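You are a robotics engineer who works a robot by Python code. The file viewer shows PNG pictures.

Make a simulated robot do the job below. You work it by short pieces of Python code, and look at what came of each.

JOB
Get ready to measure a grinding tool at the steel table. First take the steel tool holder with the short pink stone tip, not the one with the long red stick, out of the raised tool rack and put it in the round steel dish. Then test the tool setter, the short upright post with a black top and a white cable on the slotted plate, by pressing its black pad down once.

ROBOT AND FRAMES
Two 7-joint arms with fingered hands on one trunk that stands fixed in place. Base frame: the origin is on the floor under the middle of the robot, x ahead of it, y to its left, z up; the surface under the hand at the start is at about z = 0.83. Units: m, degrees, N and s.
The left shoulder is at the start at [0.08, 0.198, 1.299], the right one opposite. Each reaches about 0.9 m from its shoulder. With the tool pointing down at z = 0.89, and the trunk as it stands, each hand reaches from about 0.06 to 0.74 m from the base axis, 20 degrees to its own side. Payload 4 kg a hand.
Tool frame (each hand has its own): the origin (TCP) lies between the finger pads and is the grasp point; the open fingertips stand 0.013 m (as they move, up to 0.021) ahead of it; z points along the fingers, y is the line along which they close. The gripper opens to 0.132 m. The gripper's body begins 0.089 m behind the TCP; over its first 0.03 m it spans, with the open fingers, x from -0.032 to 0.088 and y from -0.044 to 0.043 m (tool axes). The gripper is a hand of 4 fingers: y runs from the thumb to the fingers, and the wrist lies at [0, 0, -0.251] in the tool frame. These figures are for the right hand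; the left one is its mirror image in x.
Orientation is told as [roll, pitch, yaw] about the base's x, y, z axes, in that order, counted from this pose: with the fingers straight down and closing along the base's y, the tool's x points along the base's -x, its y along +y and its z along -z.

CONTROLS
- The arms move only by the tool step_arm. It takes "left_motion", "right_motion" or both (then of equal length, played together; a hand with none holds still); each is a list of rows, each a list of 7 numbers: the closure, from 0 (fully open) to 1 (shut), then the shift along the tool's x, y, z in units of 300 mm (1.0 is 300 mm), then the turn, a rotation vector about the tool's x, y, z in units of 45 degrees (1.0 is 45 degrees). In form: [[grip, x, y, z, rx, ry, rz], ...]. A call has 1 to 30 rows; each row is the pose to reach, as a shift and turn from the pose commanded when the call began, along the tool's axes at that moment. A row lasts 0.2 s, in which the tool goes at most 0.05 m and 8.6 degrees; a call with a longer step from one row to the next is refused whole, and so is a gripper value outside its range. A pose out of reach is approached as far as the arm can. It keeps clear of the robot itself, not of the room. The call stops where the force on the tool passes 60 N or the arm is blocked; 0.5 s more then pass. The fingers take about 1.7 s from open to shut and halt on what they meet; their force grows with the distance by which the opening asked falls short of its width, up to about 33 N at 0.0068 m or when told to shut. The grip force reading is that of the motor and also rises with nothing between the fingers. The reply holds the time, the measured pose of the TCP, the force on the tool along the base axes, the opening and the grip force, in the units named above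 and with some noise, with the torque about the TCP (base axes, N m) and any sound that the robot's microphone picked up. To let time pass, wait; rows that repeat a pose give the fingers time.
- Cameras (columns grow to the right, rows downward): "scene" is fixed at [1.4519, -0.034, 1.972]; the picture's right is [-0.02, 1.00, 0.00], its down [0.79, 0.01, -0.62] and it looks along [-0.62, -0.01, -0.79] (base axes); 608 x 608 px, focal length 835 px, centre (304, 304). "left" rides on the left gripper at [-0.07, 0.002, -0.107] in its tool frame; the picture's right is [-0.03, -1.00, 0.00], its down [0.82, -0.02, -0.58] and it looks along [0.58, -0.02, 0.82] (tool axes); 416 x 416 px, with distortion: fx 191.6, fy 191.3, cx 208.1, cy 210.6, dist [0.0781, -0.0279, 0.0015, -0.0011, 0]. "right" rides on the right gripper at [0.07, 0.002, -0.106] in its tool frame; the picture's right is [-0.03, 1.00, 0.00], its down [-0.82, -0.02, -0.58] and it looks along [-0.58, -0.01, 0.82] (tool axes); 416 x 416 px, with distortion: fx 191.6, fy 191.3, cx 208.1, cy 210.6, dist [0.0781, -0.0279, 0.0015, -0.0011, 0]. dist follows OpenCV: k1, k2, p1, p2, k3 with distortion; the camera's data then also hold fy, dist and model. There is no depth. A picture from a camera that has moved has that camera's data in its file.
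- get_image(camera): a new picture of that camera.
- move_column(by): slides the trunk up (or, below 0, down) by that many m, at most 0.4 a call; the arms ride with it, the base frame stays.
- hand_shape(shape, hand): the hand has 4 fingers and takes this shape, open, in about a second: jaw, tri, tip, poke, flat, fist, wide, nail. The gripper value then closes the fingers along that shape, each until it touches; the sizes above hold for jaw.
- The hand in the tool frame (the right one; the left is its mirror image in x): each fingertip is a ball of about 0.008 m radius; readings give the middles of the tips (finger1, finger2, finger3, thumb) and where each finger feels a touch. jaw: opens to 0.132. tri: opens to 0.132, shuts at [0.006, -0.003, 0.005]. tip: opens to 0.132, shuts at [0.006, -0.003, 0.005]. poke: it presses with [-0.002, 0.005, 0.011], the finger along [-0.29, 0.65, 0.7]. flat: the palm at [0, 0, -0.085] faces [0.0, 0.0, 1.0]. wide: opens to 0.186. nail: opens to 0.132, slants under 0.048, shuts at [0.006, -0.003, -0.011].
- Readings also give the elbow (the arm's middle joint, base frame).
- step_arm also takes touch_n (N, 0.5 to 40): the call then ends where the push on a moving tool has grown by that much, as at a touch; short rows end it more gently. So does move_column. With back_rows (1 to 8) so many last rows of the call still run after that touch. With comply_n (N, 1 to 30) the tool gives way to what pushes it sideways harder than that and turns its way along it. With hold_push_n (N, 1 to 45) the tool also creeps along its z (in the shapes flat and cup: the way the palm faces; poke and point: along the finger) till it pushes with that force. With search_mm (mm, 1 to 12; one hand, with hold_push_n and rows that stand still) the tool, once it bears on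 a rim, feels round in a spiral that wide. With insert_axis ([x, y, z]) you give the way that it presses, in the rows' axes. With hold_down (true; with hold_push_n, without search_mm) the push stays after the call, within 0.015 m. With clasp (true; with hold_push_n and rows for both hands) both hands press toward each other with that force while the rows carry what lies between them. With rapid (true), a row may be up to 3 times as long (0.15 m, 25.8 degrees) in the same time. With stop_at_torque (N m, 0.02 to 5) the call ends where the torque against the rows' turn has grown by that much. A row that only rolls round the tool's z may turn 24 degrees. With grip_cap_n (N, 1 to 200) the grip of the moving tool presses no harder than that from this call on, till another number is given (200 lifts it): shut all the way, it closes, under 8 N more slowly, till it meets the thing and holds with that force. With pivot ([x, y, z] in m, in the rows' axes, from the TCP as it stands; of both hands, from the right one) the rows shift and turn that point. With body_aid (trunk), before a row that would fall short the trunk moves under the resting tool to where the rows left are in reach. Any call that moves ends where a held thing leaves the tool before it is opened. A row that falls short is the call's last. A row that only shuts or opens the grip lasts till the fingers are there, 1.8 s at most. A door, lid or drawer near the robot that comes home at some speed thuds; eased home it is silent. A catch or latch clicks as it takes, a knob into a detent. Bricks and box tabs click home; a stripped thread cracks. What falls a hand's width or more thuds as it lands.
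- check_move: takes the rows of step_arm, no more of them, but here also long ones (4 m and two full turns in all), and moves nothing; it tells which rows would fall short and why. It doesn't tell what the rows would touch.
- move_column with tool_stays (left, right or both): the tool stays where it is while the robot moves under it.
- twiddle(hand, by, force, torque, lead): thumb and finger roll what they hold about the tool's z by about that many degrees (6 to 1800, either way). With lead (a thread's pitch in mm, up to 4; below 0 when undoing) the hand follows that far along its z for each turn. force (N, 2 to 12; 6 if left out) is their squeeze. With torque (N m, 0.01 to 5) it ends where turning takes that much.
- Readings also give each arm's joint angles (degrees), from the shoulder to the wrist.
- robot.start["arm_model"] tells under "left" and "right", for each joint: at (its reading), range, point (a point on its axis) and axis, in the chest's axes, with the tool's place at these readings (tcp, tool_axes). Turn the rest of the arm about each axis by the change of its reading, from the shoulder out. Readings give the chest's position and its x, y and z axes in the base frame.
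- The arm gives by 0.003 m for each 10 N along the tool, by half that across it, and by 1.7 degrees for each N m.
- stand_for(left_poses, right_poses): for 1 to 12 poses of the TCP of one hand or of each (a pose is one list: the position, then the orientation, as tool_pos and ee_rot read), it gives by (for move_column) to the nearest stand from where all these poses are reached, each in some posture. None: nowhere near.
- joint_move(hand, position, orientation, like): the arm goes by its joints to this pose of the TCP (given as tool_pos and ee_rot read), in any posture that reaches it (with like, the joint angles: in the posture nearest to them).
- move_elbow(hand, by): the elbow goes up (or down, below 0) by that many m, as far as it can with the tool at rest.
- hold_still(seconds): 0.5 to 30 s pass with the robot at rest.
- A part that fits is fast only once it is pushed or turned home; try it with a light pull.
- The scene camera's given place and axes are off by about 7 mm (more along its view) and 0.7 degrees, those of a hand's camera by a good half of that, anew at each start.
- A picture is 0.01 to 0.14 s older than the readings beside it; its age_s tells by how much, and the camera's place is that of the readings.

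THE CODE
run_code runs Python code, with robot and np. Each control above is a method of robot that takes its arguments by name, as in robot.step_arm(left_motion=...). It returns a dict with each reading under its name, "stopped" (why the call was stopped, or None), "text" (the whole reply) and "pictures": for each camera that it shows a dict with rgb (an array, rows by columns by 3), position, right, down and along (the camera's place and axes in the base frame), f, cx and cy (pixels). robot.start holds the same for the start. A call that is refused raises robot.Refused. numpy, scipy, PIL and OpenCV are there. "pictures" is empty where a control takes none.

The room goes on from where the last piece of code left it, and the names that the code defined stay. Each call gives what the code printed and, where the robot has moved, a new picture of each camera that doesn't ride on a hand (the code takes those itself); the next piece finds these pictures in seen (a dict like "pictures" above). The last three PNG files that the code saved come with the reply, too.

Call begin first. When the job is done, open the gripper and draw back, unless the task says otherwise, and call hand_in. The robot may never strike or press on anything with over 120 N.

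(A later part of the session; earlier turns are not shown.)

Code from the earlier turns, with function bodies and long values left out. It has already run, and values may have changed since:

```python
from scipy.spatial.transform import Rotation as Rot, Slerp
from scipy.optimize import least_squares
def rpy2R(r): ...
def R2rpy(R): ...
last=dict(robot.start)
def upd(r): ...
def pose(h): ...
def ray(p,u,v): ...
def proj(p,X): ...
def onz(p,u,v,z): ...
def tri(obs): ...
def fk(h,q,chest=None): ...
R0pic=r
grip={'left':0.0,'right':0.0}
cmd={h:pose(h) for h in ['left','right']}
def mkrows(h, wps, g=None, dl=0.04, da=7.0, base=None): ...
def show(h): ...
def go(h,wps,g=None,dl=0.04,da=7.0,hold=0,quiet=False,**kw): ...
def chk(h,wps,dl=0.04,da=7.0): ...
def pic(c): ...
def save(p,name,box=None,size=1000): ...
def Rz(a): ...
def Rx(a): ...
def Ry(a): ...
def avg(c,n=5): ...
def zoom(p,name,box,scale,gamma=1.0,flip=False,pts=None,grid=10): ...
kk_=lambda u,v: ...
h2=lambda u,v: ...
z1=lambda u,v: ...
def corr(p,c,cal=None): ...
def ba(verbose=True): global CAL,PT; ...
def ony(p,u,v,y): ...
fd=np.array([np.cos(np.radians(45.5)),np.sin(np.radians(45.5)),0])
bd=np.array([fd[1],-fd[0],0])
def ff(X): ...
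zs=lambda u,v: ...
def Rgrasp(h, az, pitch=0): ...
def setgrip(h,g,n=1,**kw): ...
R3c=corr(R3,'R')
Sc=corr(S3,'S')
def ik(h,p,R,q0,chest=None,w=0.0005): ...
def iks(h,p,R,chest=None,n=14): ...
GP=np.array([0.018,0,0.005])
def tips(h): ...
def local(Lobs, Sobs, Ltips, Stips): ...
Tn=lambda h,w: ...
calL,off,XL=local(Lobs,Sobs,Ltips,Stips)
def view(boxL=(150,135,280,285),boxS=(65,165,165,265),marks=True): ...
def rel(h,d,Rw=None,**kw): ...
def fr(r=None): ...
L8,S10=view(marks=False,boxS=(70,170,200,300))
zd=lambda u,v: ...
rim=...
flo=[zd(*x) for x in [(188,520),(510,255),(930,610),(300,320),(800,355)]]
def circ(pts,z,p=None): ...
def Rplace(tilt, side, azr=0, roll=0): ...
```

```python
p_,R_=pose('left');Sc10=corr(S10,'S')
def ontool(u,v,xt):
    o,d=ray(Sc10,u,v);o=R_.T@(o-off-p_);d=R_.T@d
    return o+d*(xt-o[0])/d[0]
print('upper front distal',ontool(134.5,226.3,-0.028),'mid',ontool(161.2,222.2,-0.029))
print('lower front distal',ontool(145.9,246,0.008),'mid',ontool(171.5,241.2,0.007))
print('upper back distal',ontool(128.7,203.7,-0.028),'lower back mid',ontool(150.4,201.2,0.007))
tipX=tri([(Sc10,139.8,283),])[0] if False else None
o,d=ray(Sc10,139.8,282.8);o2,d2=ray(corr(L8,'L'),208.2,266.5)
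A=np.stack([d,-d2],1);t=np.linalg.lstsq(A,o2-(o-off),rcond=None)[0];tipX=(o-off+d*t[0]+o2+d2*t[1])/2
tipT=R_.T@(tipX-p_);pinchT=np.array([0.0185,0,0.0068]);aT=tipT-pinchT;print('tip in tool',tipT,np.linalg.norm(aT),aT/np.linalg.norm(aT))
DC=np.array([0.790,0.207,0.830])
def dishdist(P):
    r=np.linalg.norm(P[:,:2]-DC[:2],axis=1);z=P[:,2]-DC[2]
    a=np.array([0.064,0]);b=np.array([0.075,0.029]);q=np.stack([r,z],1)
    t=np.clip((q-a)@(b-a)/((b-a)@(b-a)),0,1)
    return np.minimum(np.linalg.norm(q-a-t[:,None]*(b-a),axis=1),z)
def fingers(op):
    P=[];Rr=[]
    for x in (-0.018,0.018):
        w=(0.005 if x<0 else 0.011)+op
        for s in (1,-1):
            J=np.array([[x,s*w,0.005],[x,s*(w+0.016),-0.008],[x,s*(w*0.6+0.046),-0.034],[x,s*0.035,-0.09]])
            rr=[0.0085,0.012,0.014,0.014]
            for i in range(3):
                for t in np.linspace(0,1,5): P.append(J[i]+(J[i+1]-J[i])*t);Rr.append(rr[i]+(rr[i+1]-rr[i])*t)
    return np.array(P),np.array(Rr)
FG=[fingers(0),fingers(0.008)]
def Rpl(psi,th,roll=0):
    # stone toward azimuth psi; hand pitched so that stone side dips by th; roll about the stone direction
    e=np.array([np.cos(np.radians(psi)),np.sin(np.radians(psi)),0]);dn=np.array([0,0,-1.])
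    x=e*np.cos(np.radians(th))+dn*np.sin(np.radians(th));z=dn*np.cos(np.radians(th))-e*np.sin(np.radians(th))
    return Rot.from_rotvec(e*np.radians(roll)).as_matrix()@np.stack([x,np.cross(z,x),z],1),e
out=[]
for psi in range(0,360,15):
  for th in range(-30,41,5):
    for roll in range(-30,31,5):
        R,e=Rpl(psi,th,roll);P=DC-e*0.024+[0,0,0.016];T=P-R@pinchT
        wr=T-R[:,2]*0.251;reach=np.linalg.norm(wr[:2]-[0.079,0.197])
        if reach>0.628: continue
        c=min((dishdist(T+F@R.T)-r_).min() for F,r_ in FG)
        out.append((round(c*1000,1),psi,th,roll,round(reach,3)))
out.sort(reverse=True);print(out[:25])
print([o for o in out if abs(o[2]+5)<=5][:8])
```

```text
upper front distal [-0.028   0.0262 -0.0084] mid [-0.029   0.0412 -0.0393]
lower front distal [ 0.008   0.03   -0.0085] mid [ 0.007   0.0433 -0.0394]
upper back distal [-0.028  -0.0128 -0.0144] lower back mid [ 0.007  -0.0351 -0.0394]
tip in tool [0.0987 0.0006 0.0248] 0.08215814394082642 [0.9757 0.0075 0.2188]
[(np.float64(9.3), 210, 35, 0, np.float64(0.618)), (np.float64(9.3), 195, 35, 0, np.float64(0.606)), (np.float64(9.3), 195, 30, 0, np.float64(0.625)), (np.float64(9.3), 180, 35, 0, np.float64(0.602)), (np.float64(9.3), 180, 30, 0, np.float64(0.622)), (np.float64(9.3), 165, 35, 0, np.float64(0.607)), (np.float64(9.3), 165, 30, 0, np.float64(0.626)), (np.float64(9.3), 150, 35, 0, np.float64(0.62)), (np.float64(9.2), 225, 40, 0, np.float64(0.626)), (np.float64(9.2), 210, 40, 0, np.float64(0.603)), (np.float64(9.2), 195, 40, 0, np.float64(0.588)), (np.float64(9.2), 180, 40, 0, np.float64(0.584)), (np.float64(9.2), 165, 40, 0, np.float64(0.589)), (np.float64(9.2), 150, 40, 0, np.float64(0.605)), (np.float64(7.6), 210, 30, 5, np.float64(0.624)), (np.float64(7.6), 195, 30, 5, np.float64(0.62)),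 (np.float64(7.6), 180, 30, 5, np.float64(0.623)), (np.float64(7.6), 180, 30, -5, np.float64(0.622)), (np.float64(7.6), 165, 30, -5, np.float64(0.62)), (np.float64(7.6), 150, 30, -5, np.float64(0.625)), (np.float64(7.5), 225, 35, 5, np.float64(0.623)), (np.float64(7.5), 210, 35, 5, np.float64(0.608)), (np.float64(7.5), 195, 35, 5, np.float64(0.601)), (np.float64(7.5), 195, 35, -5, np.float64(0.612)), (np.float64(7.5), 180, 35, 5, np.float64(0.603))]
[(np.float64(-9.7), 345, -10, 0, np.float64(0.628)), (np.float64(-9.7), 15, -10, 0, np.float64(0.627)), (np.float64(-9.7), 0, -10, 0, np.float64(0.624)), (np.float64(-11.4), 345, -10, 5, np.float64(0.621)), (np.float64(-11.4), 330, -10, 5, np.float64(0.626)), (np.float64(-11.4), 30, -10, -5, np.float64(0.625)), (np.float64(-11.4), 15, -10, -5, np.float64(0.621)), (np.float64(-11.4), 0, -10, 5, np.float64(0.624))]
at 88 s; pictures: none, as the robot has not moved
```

```python
Rp,_=Rpl(180,31)
cmd['left']=pose('left')
W=[([0.76,-0.16,1.21],Rgrasp('left',-45,20)),([0.79,0.05,1.19],Rgrasp('left',-15,42)),([0.79,0.207,1.16],Rp)]
r=chk('left',W,dl=0.02,da=4)
if 'every row' in r['text']:
    go('left',W,dl=0.02,da=4,hold=1)
    print(last.get('left_touch'))
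    L9=avg('left',3);save(L9,'a.png')
```

```text
25 every row is in reach
left fingertips at the last pose, as now bent (base frame): [[0.812, 0.212, 1.166], [0.781, 0.217, 1.147], [0.782, 0.196, 1.146], [0.811, 0.203, 1.167]]
!! stopped None err 0.005197114584074539 0.4135116651033168
time_s: 94.3
left_tool_pos: [0.7946, 0.2067, 1.1624]
left_ee_rot: [-0.1, -31.2, -0.3]
left_wrist_force: [-1.1, -0.8, -1.3]
left_torque: [0.07, 0.0, 0.0]
left_gripper_width: 0.0016
left_grip_force: 32.6
left_shape: tip
left_fingertips: [[-0.0179, 0.0048, 0.0046], [0.018, 0.0108, 0.0047], [0.018, -0.011, 0.0053], [-0.0183, -0.0041, 0.0037]]
left_touch: [-, [0.0191, 0.0065, 0.0066], [0.0188, -0.0058, 0.007], -]
left_joint angles: [1.0, 67.2, 41.7, 13.0, 36.4, -110.3, 124.6]
left_elbow: [0.3846, 0.2029, 1.2505]
right_tool_pos: [0.6562, -0.1029, 1.689]
right_ee_rot: [178.8, -74.7, -178.6]
right_wrist_force: [-0.2, 0.2, 0.5]
right_torque: [-0.02, -0.01, -0.01]
right_gripper_width: 0.1319
right_grip_force: 0.1
right_shape: jaw
right_fingertips: [[0.0183, 0.0738, 0.0049], [-0.0184, 0.0743, 0.0049], [-0.0185, -0.0738, 0.0045], [0.0183, -0.0735, 0.0051]]
right_joint angles: [-15.9, 76.8, 55.6, 39.9, 140.7, 79.3, 70.2]
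right_elbow: [0.3326, -0.1208, 1.3264]
left joints allow a turn about the tool's z of: [300.0, -50.0]
trunk travel left (down, up): [-0.656, 0.184]
chest position: [0.0051, 0.0006, 1.2246]
chest axes: [[1.0, 0.0, -0.0038], [0.0, 1.0, -0.0005], [0.0038, 0.0005, 1.0]]
left pos [0.7946, 0.2067, 1.1624] rot [-0.1, -31.2, -0.3] F [-1.1, -0.8, -1.3] T [0.07, 0.0, 0.0] w 0.0016 gf 32.6 q [1.0, 67.2, 41.7, 13.0, 36.4, -110.3, 124.6] elb [0.3846, 0.2029, 1.2505]
[None, [0.0191, 0.0065, 0.0066], [0.0188, -0.0058, 0.007], None]
at 94 s; pictures: scene, a.png
```

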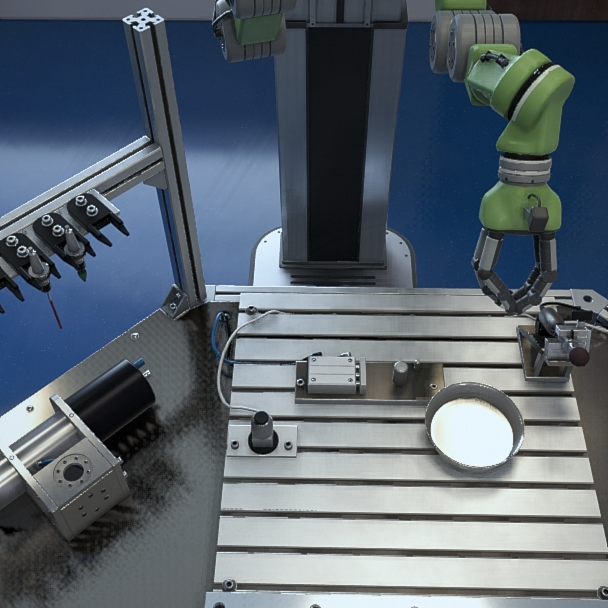

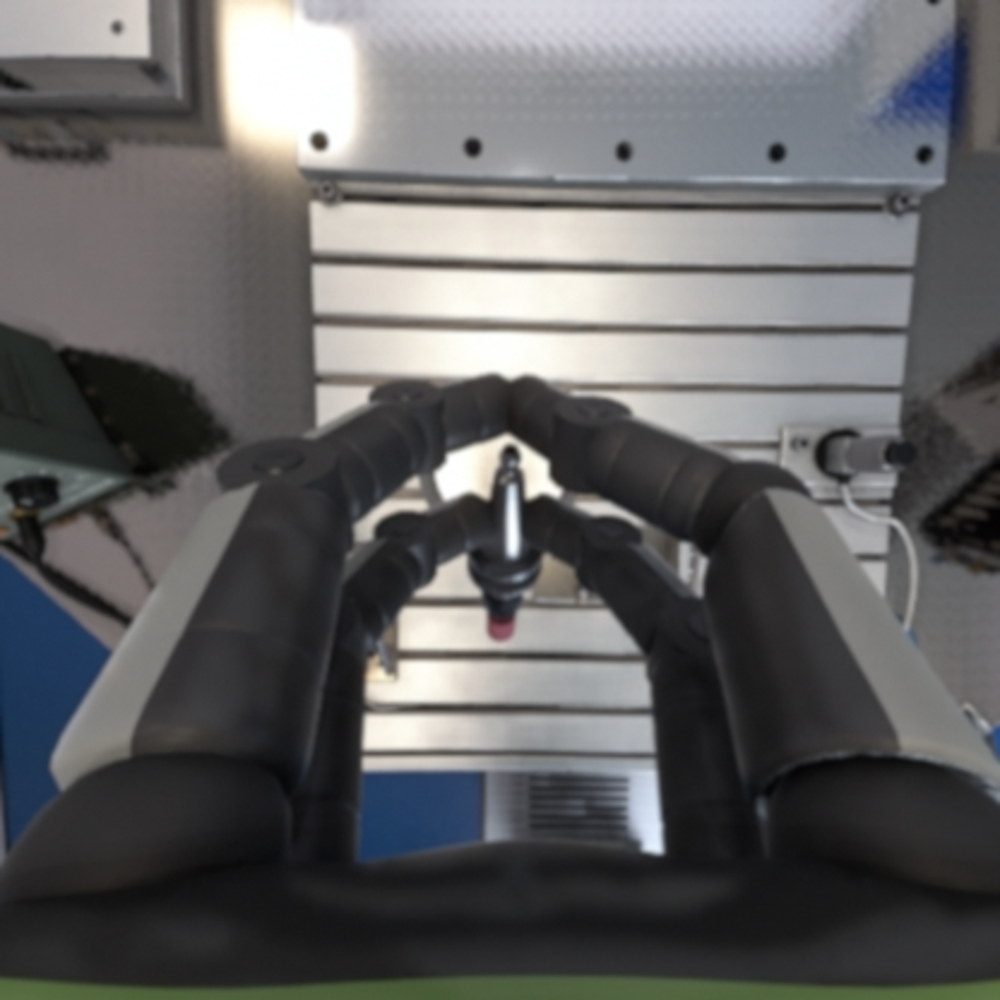

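```python
r=upd(robot.move_column(by=-0.13));print(r['stopped']);show('left');show('right')
cmd['left']=pose('left');cmd['right']=pose('right')
T=np.array([0.735,0.207,0.872])-Rp@tipT;print(T)
r=chk('left',[(T,Rp)],dl=0.015)
if 'every row' in r['text']:
    go('left',[(T,Rp)],dl=0.015,hold=3,touch_n=3)
def dview():
    L=avg('left',3);S=avg('scene',3);p_,R_=pose('left')
    an=np.linspace(0,2*np.pi,24,endpoint=False);c=np.stack([np.cos(an),np.sin(an),0*an],1)
    ring=np.vstack([DC+c*0.064,DC+c*0.075+[0,0,0.029]])
    own=np.vstack([tips('left'),p_+R_@tipT])
    zoom(L,'a.png',(90,90,330,330),4,0.7,pts=proj(corr(L,'L'),np.vstack([ring,own])),grid=20)
    zoom(S,'b.png',(410,340,550,490),7,0.8,pts=proj(corr(S,'S'),own))
    print('tip',own[-1]);return L,S
L10,S11=dview()
```

```text
None
left pos [0.796, 0.2076, 1.0326] rot [-0.1, -31.2, -0.3] F [0.3, 0.0, 0.3] T [0.0, -0.01, -0.02] w 0.0016 gf 33.4 q [0.9, 66.0, 41.5, 14.8, 36.6, -110.8, 124.9] elb [0.3855, 0.2035, 1.1176]
right pos [0.656, -0.1051, 1.5608] rot [178.8, -74.7, -178.6] F [0.1, 0.4, -0.5] T [0.02, -0.01, -0.02] w 0.1319 gf 0.1 q [-15.9, 75.2, 57.1, 39.7, 140.8, 79.0, 70.4] elb [0.3322, -0.126, 1.1986]
[0.8068 0.2064 0.9441]
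6 every row is in reach
left fingertips at the last pose, as now bent (base frame): [[0.823, 0.211, 0.95], [0.793, 0.216, 0.93], [0.793, 0.195, 0.93], [0.822, 0.202, 0.95]]
!! stopped None err 0.004073341911358707 0.3429195075338691
time_s: 100.8
left_tool_pos: [0.8041, 0.2049, 0.9414]
left_ee_rot: [-0.2, -31.0, 0.4]
left_wrist_force: [0.3, 0.1, -1.1]
left_mean force: [-0.07, -0.18, -0.24]
left_torque: [0.0, 0.01, -0.01]
left_gripper_width: 0.0016
left_grip_force: 33.1
left_shape: tip
left_fingertips: [[-0.0179, 0.0048, 0.0046], [0.018, 0.0108, 0.0047], [0.018, -0.011, 0.0053], [-0.0183, -0.0041, 0.0037]]
left_touch: [-, [0.0191, 0.0063, 0.0077], [0.0195, -0.0061, 0.0063], -]
left_joint angles: [0.6, 55.0, 41.6, 19.3, 31.9, -102.0, 121.4]
left_elbow: [0.3812, 0.1995, 1.0616]
right_tool_pos: [0.6552, -0.1033, 1.5604]
right_ee_rot: [178.8, -74.7, -178.6]
right_wrist_force: [0.0, 0.1, -0.2]
right_mean force: [-0.09, 0.06, 0.07]
right_torque: [0.03, -0.01, -0.01]
right_gripper_width: 0.1319
right_grip_force: 0.1
right_shape: jaw
right_fingertips: [[0.0183, 0.0738, 0.0049], [-0.0184, 0.0743, 0.0049], [-0.0185, -0.0738, 0.0045], [0.0183, -0.0735, 0.0051]]
right_joint angles: [-15.9, 75.1, 57.1, 39.8, 140.8, 79.0, 70.4]
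right_elbow: [0.3322, -0.126, 1.1986]
left joints allow a turn about the tool's z of: [300.0, -50.0]
trunk travel left (down, up): [-0.511, 0.329]
chest position: [0.0041, 0.0008, 1.1019]
chest axes: [[1.0, 0.0, -0.0037], [0.0, 1.0, -0.0004], [0.0037, 0.0004, 1.0]]
left pos [0.8041, 0.2049, 0.9414] rot [-0.2, -31.0, 0.4] F [0.3, 0.1, -1.1] T [0.0, 0.01, -0.01] w 0.0016 gf 33.1 q [0.6, 55.0, 41.6, 19.3, 31.9, -102.0, 121.4] elb [0.3812, 0.1995, 1.0616]
tip [0.7323 0.2049 0.8693]
at 101 s; pictures: scene, a.png, b.png
```

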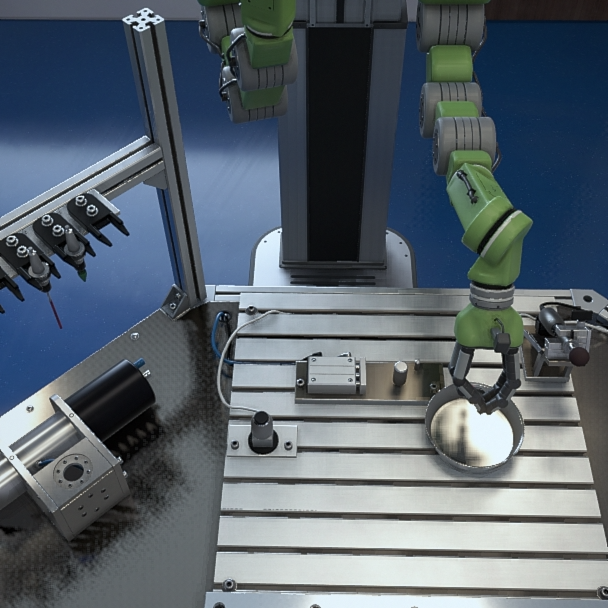

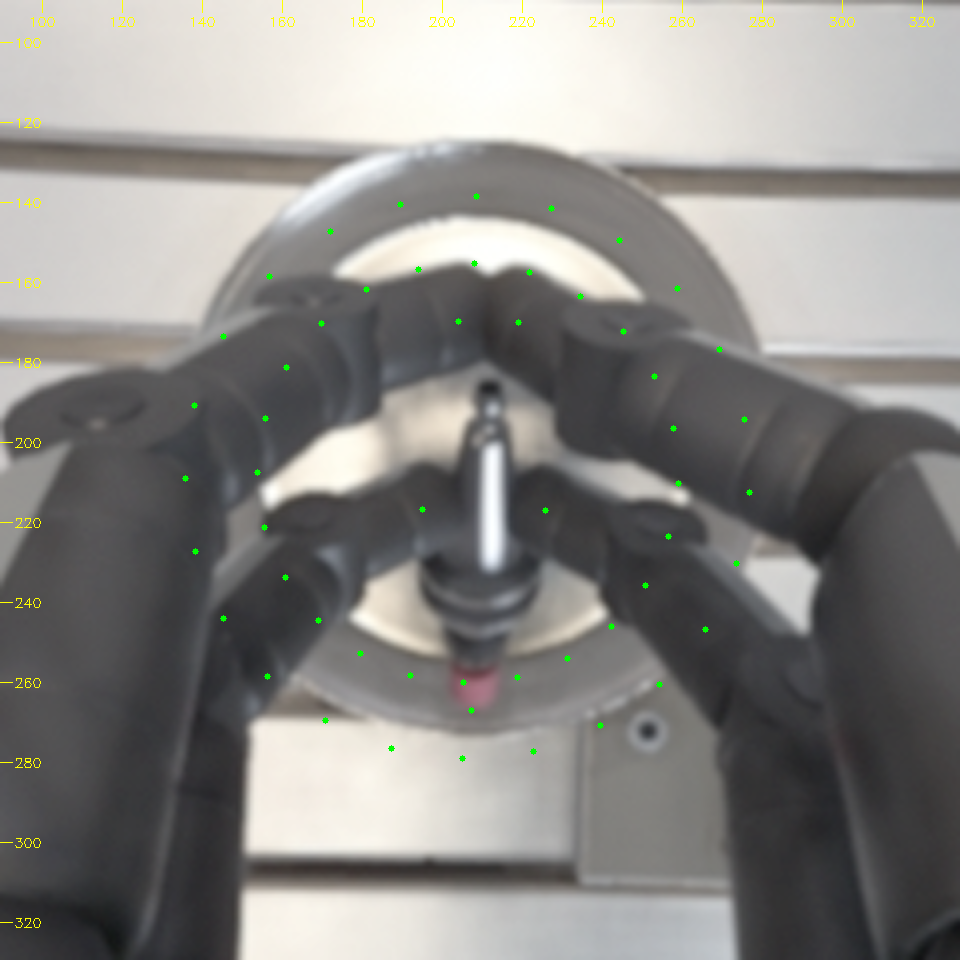

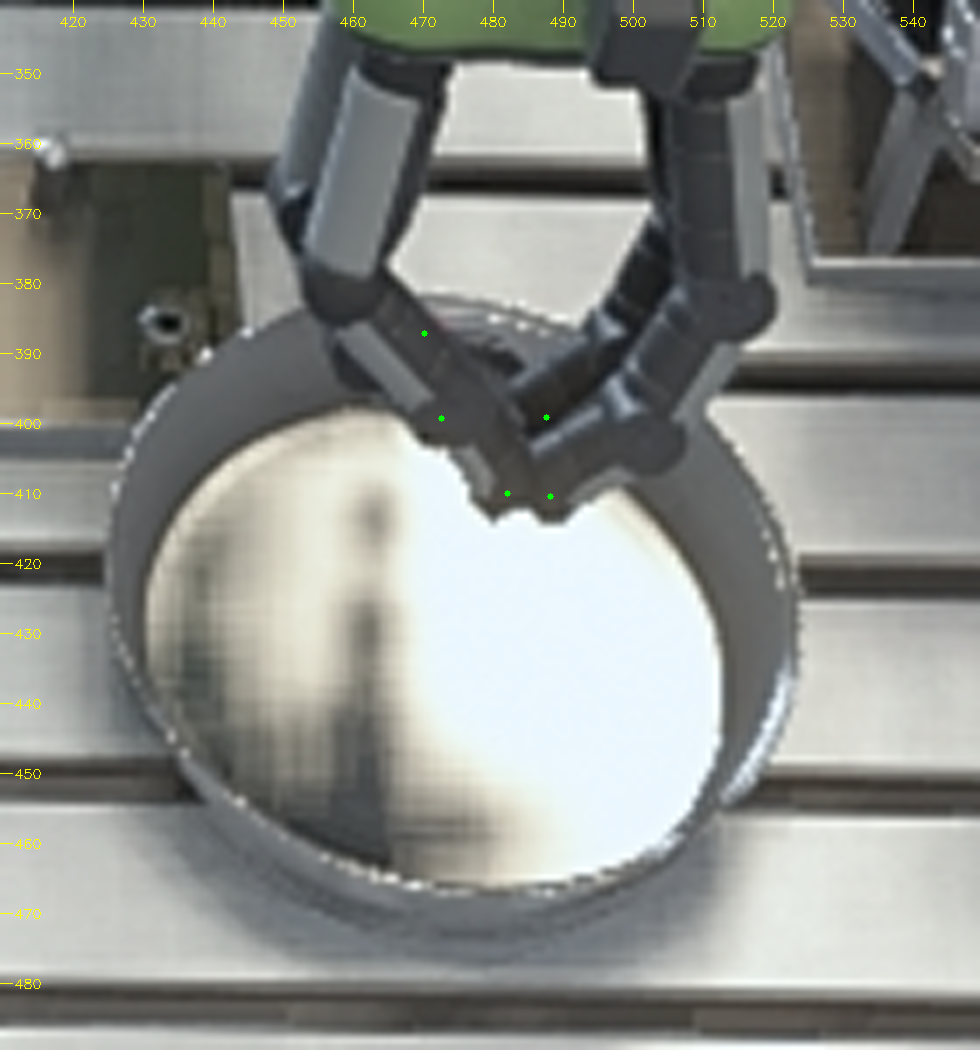

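```python
zl=lambda u,v:(90+(u+.5)/4-.5,90+(v+.5)/4-.5)
rimL=[zl(*x) for x in [(480,143),(300,203),(206,330),(660,203),(759,340),(475,733),(300,688),(640,690)]]
floL=[zl(*x) for x in [(470,217),(340,270),(640,292),(350,617),(470,657),(605,608)]]
Lc=corr(L10,'L')
for z in [0.83,0.835,0.84,0.845]: print('floor',z,circ(floL,z,Lc)[0],circ(flo,z)[0])
for z in [0.86,0.865,0.87,0.875]: print('rim',z,circ(rimL,z,Lc)[0],circ(rim,z)[0])
print('pscrew',tri([(Lc,*zl(648,732)),(Sc,433.7,386)]),PT['pscrew'])
```

```text
floor 0.83 [0.8007 0.205  0.066 ] [0.7908 0.2072 0.0638]
floor 0.835 [0.8009 0.205  0.0646] [0.7937 0.2061 0.0635]
floor 0.84 [0.801  0.2051 0.0632] [0.7966 0.2051 0.0632]
floor 0.845 [0.8011 0.2052 0.0618] [0.7995 0.204  0.0629]
rim 0.86 [0.7993 0.2043 0.0783] [0.791  0.2059 0.075 ]
rim 0.865 [0.7995 0.2044 0.0764] [0.7939 0.2049 0.0747]
rim 0.87 [0.7997 0.2045 0.0744] [0.7969 0.2038 0.0743]
rim 0.875 [0.7999 0.2046 0.0725] [0.7999 0.2027 0.074 ]
pscrew (array([0.7172, 0.1525, 0.8459]), array([0.0011, 0.0011])) [0.716  0.1519 0.846 ]
at 101 s; pictures: none, as the robot has not moved
```

```python
DC=np.array([0.800,0.2048,0.838])
cmd['left']=pose('left')
T=np.array([0.7455,0.2048,0.856])-Rp@tipT
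go('left',[(T,Rp)],dl=0.006,hold=3,touch_n=2)
cmd['left']=pose('left');print('tip',pose('left')[0]+pose('left')[1]@tipT)
for i in range(12):
    r=rel('left',[0,0,-0.0025],dl=0.001,hold=3,quiet=True,touch_n=1.5)
    F=last['left_mean force'];print((pose('left')[0]+pose('left')[1]@tipT),F,last['left_torque'],r['stopped'])
    if r['stopped'] or F[2]>0.5: break
L11,S12=dview()
```

```text
left pos [0.8176, 0.2045, 0.9303] rot [0.5, -30.9, -0.6] F [0.2, 0.5, -1.2] T [0.0, -0.01, -0.01] w 0.0016 gf 33.2 q [0.5, 59.3, 35.3, 18.1, 29.8, -97.8, 118.9] elb [0.3893, 0.1999, 1.0628]
tip [0.7457 0.2061 0.8584]
[0.745  0.2057 0.856 ] [0.34, -0.2, -0.72] [0.0, -0.01, 0.03] None
[0.745  0.2065 0.8537] [-0.25, -0.14, -1.04] [0.0, -0.04, 0.02] None
[0.7463 0.2069 0.852 ] [-0.06, 0.16, -0.31] [-0.01, -0.03, -0.02] None
[0.7476 0.2064 0.8476] [0.02, 0.06, -0.8] [-0.02, -0.03, -0.01] None
[0.7484 0.2063 0.8451] [0.02, -0.08, -0.82] [0.01, 0.02, -0.03] None
[0.7467 0.2059 0.8421] [0.3, 0.32, 0.08] [-0.04, 0.01, 0.03] None
[0.7467 0.2059 0.84  ] [0.59, 0.08, 0.88] [-0.03, 0.06, 0.01] None
tip [0.7467 0.2059 0.84  ]
at 112 s; pictures: scene, a.png, b.png
```

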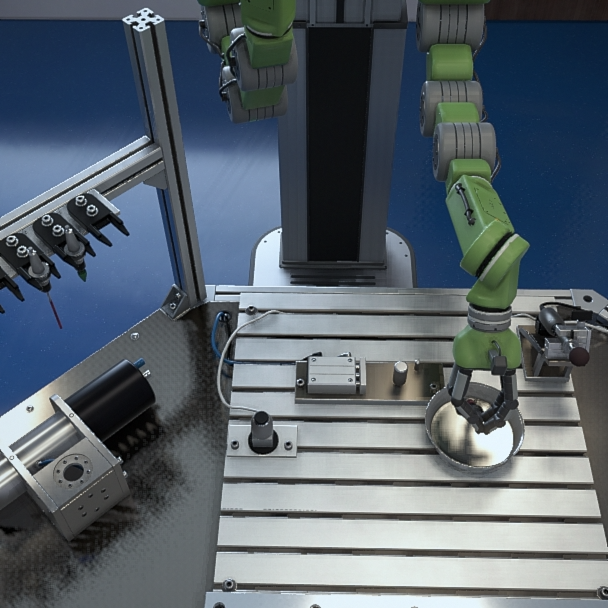

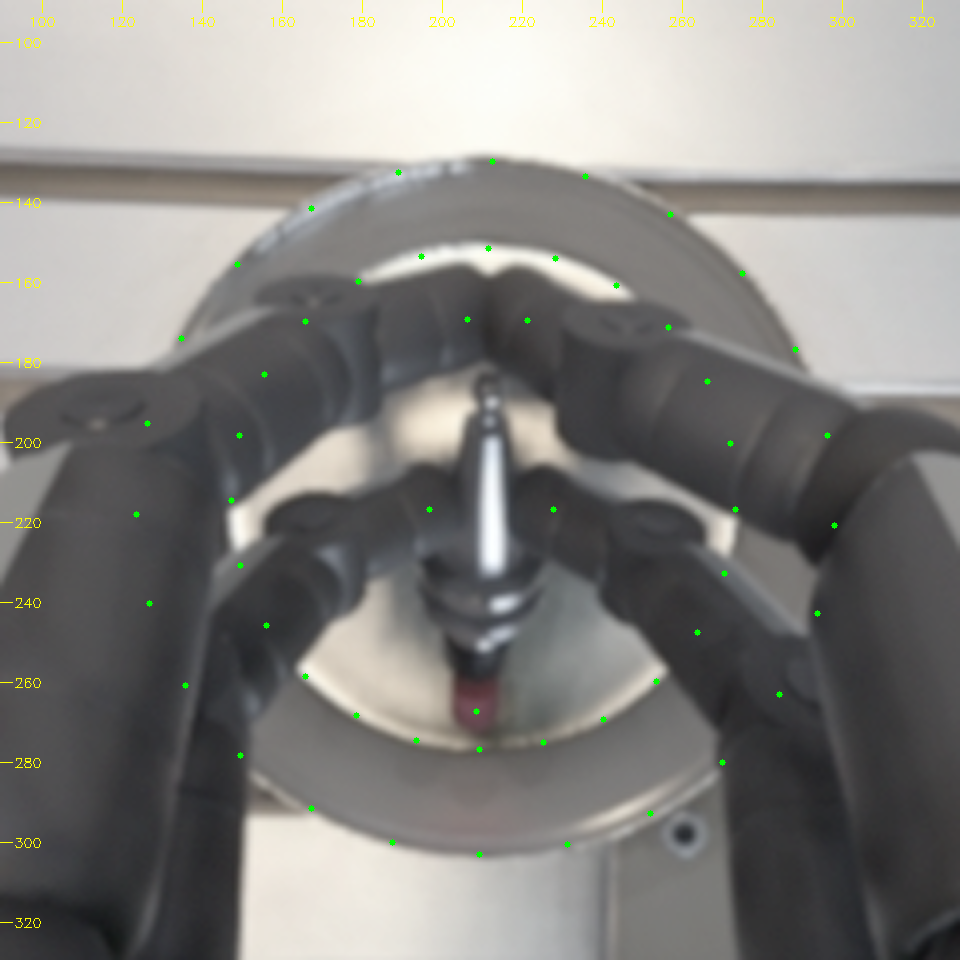

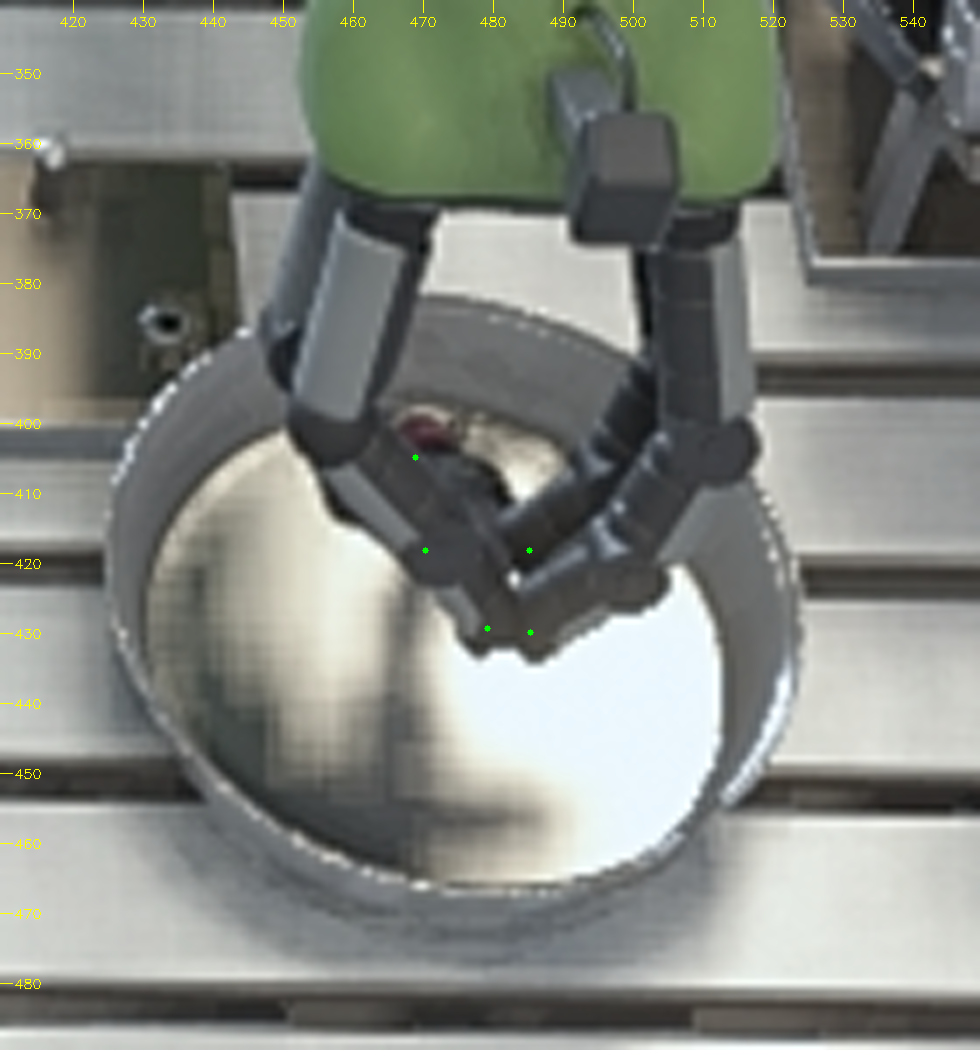

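```python
cmd['left']=pose('left');Pc,Rc_=cmd['left']
i0=np.radians(41);Lr=0.080
arc=lambda i:Pc+Lr*np.array([np.cos(np.radians(i))-np.cos(i0),0,np.sin(np.radians(i))-np.sin(i0)])
chk('left',[(arc(i),Rc_) for i in [30,20,10,5]])
for i in [37,33,29,25,21,17,14]:
    r=go('left',[(arc(i),Rc_)],dl=0.002,hold=3,quiet=True,touch_n=3)
    F=last['left_mean force'];print(i,(pose('left')[0]+pose('left')[1]@pinchT),F,last['left_torque'],r['stopped'],last['left_touch'])
    if r['stopped'] or np.linalg.norm(F)>4: break
L12,S13=dview()
```

```text
4 every row is in reach
left fingertips at the last pose, as now bent (base frame): [[0.855, 0.21, 0.873], [0.825, 0.215, 0.854], [0.825, 0.194, 0.854], [0.855, 0.201, 0.874]]
37 [0.8094 0.2062 0.8934] [-0.29, 0.22, 0.23] [0.04, 0.1, 0.02] None [None, [0.0188, 0.0052, 0.0073], [0.0188, -0.0059, 0.0056], None]
33 [0.813  0.2048 0.8898] [0.01, 0.18, 0.81] [-0.03, 0.14, -0.01] None [None, [0.0187, 0.0063, 0.0068], [0.0193, -0.0057, 0.0066], None]
29 [0.8167 0.2055 0.8838] [0.69, 0.12, 2.21] [0.01, 0.13, -0.01] None [None, [0.019, 0.0057, 0.0063], [0.0195, -0.0067, 0.0058], None]
25 [0.8181 0.2037 0.8808] [0.33, -0.28, 2.07] [0.0, 0.15, 0.03] None [None, [0.0183, 0.0064, 0.0064], [0.0193, -0.0057, 0.006], None]
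21 [0.8199 0.2054 0.874 ] [0.49, -0.03, 1.77] [-0.01, 0.2, -0.01] None [None, [0.0184, 0.0062, 0.0061], [0.0191, -0.0056, 0.0058], None]
17 [0.8234 0.2047 0.8678] [0.55, -0.15, 1.4] [0.01, 0.14, 0.01] None [None, [0.0193, 0.0058, 0.0056], [0.019, -0.0064, 0.0056], None]
14 [0.825  0.2041 0.8653] [0.68, 0.05, 2.32] [-0.01, 0.14, 0.0] None [None, [0.0194, 0.0055, 0.0059], [0.0196, -0.0055, 0.0064], None]
tip [0.7652 0.2055 0.8089]
at 122 s; pictures: scene, a.png, b.png
```

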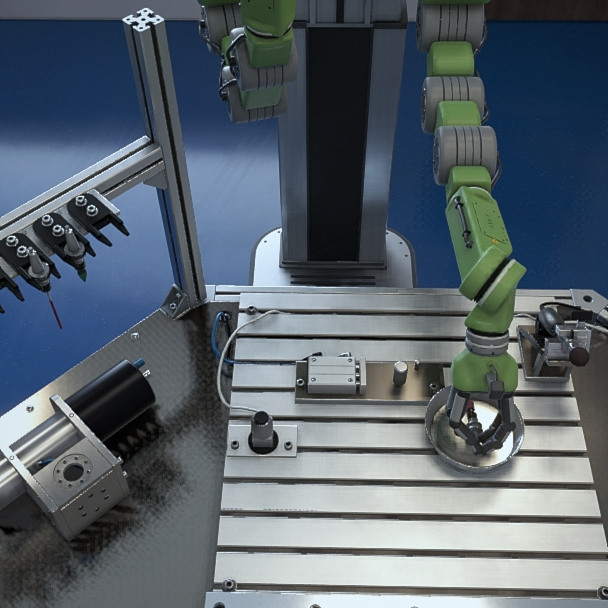

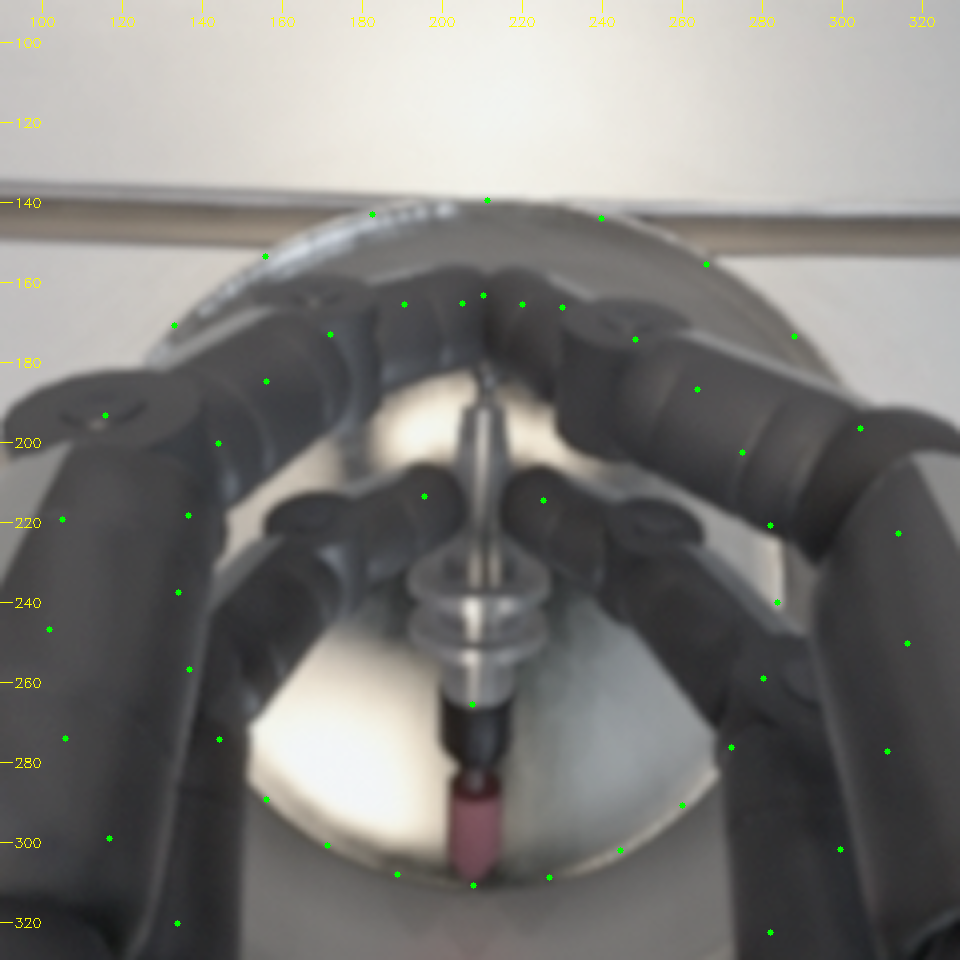

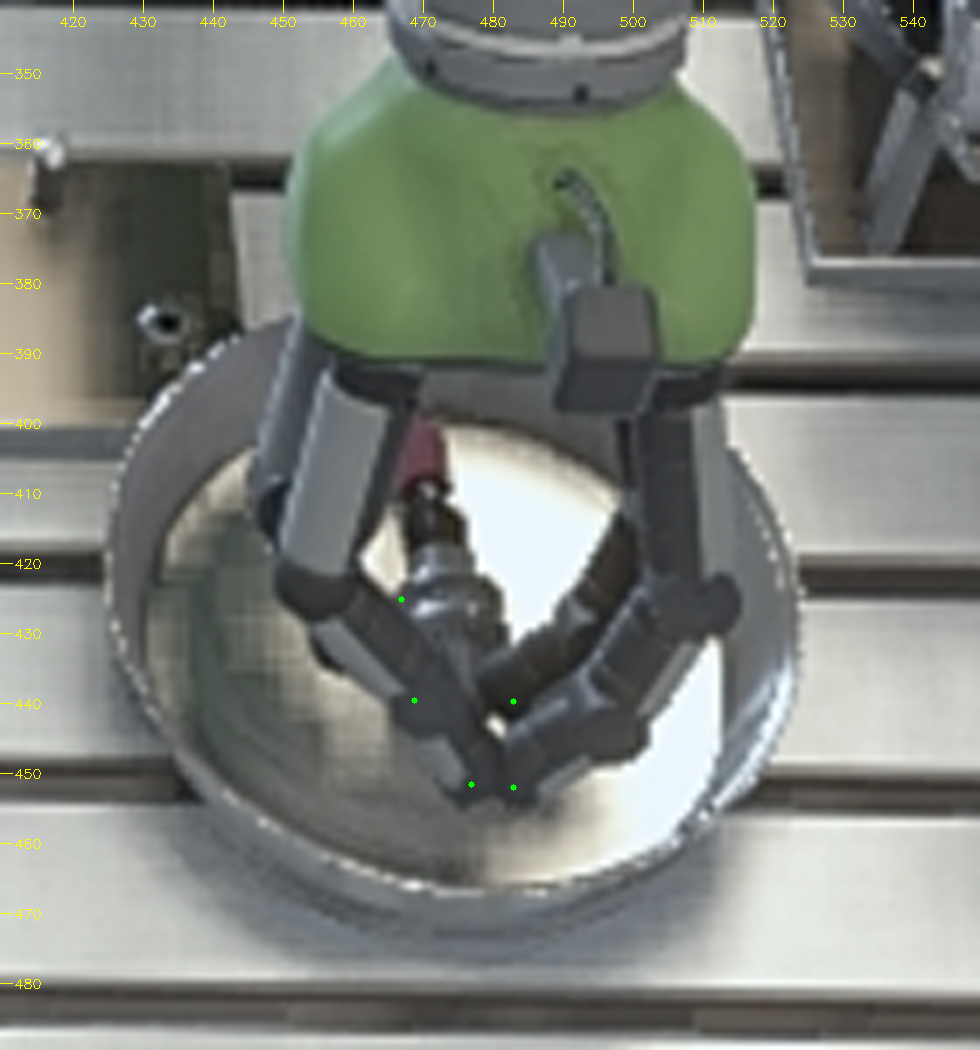

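```python
for j in range(9):
    r=rel('left',[0.0006,0,-0.002],dl=0.001,hold=3,quiet=True,touch_n=2.5)
    F=last['left_mean force'];print((pose('left')[0]+pose('left')[1]@pinchT),F,last['left_torque'],r['stopped'],last['left_touch'])
    if r['stopped'] or np.linalg.norm(F)>3.8: break
L13,S14=dview()
```

```text
[0.8239 0.2051 0.8624] [0.28, 0.0, 1.3] [0.01, 0.13, -0.02] None [None, [0.0194, 0.0055, 0.0061], [0.0186, -0.0061, 0.0054], None]
[0.8247 0.206  0.8624] [-0.64, 0.11, 3.16] [-0.04, 0.2, 0.04] None [None, [0.0188, 0.0061, 0.0057], [0.0193, -0.0056, 0.0063], None]
!! stopped None err 0.004471724676545944 0.19999999999999557
time_s: 126.2
left_tool_pos: [0.8377, 0.2049, 0.8772]
left_ee_rot: [0.5, -30.7, -0.6]
left_wrist_force: [-0.2, 0.4, 5.5]
left_mean force: [-1.07, 0.2, 5.56]
left_torque: [0.0, 0.2, 0.02]
left_gripper_width: 0.0013
left_grip_force: 33.0
left_shape: tip
left_fingertips: [[-0.0179, 0.0048, 0.0046], [0.018, 0.0108, 0.0047], [0.0185, -0.0102, 0.0052], [-0.0183, -0.0041, 0.0037]]
left_touch: [-, [0.0189, 0.0058, 0.006], [0.019, -0.0056, 0.0065], -]
left_joint angles: [0.5, 64.5, 22.8, 16.5, 25.3, -86.6, 114.3]
left_elbow: [0.402, 0.2, 1.0555]
right_tool_pos: [0.6548, -0.1054, 1.5602]
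right_ee_rot: [178.7, -74.7, -178.6]
right_wrist_force: [0.1, -1.0, -0.2]
right_mean force: [-0.26, -0.22, -0.17]
right_torque: [0.0, -0.01, 0.02]
right_gripper_width: 0.1319
right_grip_force: 0.1
right_shape: jaw
right_fingertips: [[0.0183, 0.0738, 0.0049], [-0.0184, 0.0743, 0.0049], [-0.0185, -0.0738, 0.0045], [0.0183, -0.0735, 0.0051]]
right_joint angles: [-15.9, 75.1, 57.1, 39.8, 140.8, 79.0, 70.4]
right_elbow: [0.334, -0.1237, 1.196]
left joints allow a turn about the tool's z of: [290.0, -60.0]
trunk travel left (down, up): [-0.511, 0.329]
chest position: [0.0027, 0.0009, 1.1015]
chest axes: [[1.0, 0.0, -0.0027], [0.0, 1.0, -0.0002], [0.0027, 0.0002, 1.0]]
[0.8253 0.2051 0.8619] [-1.07, 0.2, 5.56] [0.0, 0.2, 0.02] None [None, [0.0189, 0.0058, 0.006], [0.019, -0.0056, 0.0065], None]
tip [0.7655 0.2065 0.8055]
at 126 s; pictures: scene, a.png, b.png
```

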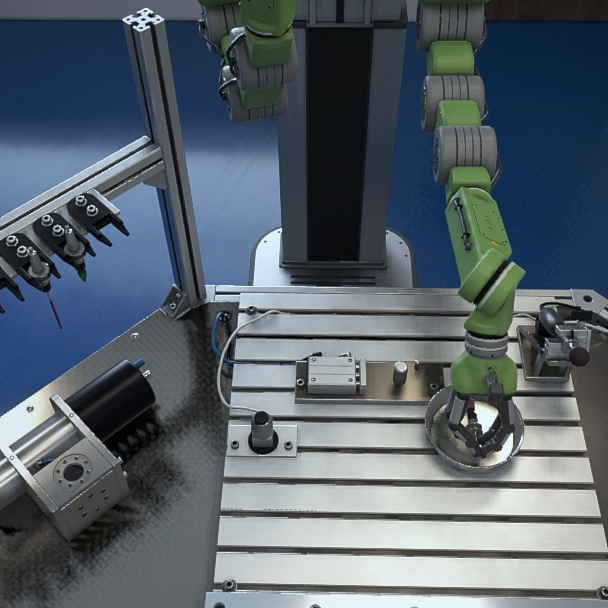

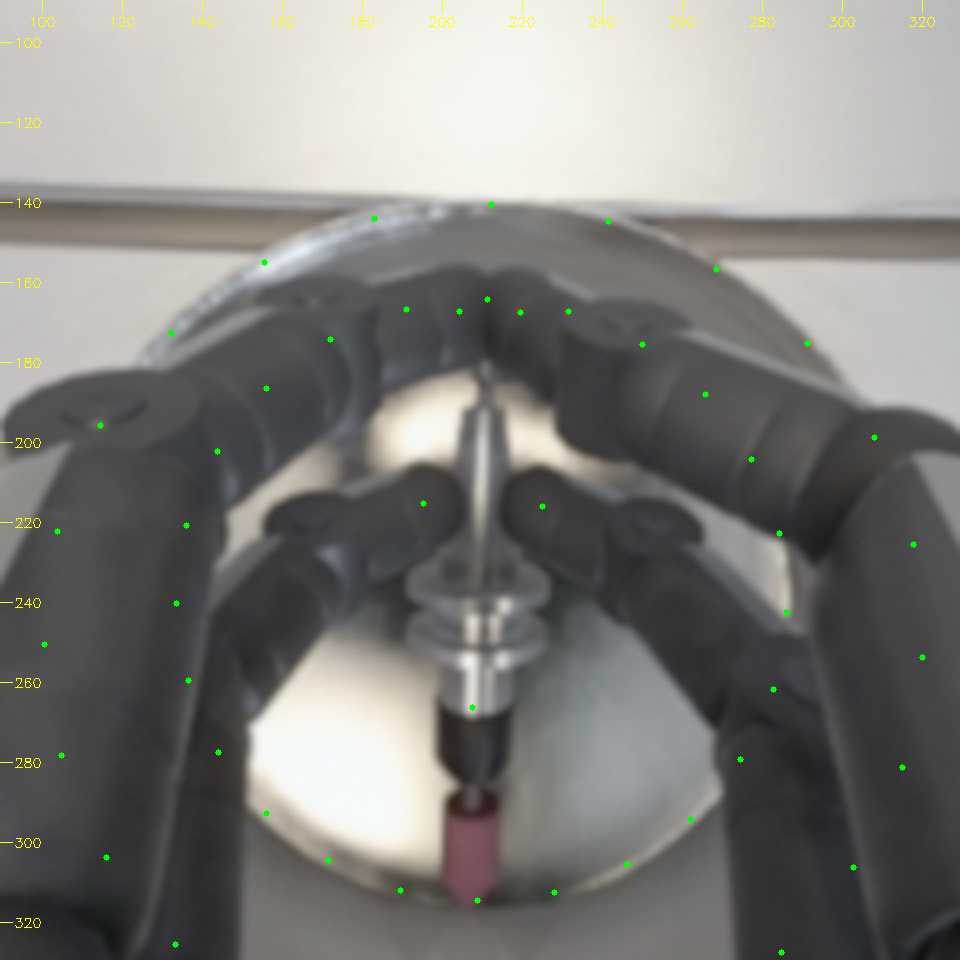

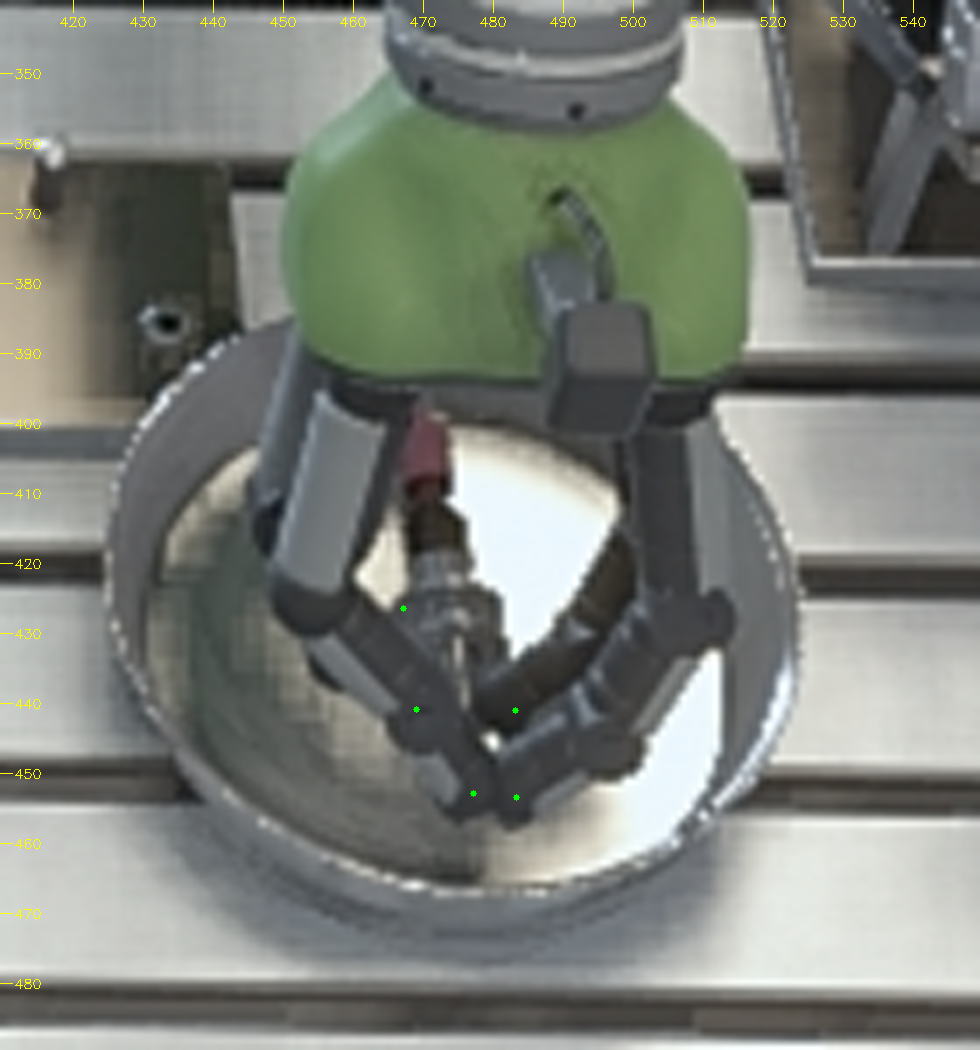

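```python
rel('left',[0,0,0.001],hold=2,quiet=True);print(last['left_mean force'])
r=upd(robot.step_arm(left_motion=[[g,0,0,0,0,0,0] for g in [0.97,0.94,0.91,0.88,0.85,0.82,0.80,0.80,0.80]]));grip['left']=0.80
print(r['stopped'],last['left_mean force'],last['left_fingertips'],[l for l in r['text'].split('\n') if 'sound' in l or 'touch' in l])
L14,S15=dview()
```

```text
[-1.08, 0.71, 5.25]
None [0.01, -0.02, 0.26] [[-0.0181, 0.0213, 0.0052], [0.0184, 0.0209, 0.005], [0.0176, -0.0208, 0.0048], [-0.0177, -0.021, 0.0058]] []
tip [0.7655 0.2061 0.806 ]
at 131 s; pictures: scene, a.png, b.png
```

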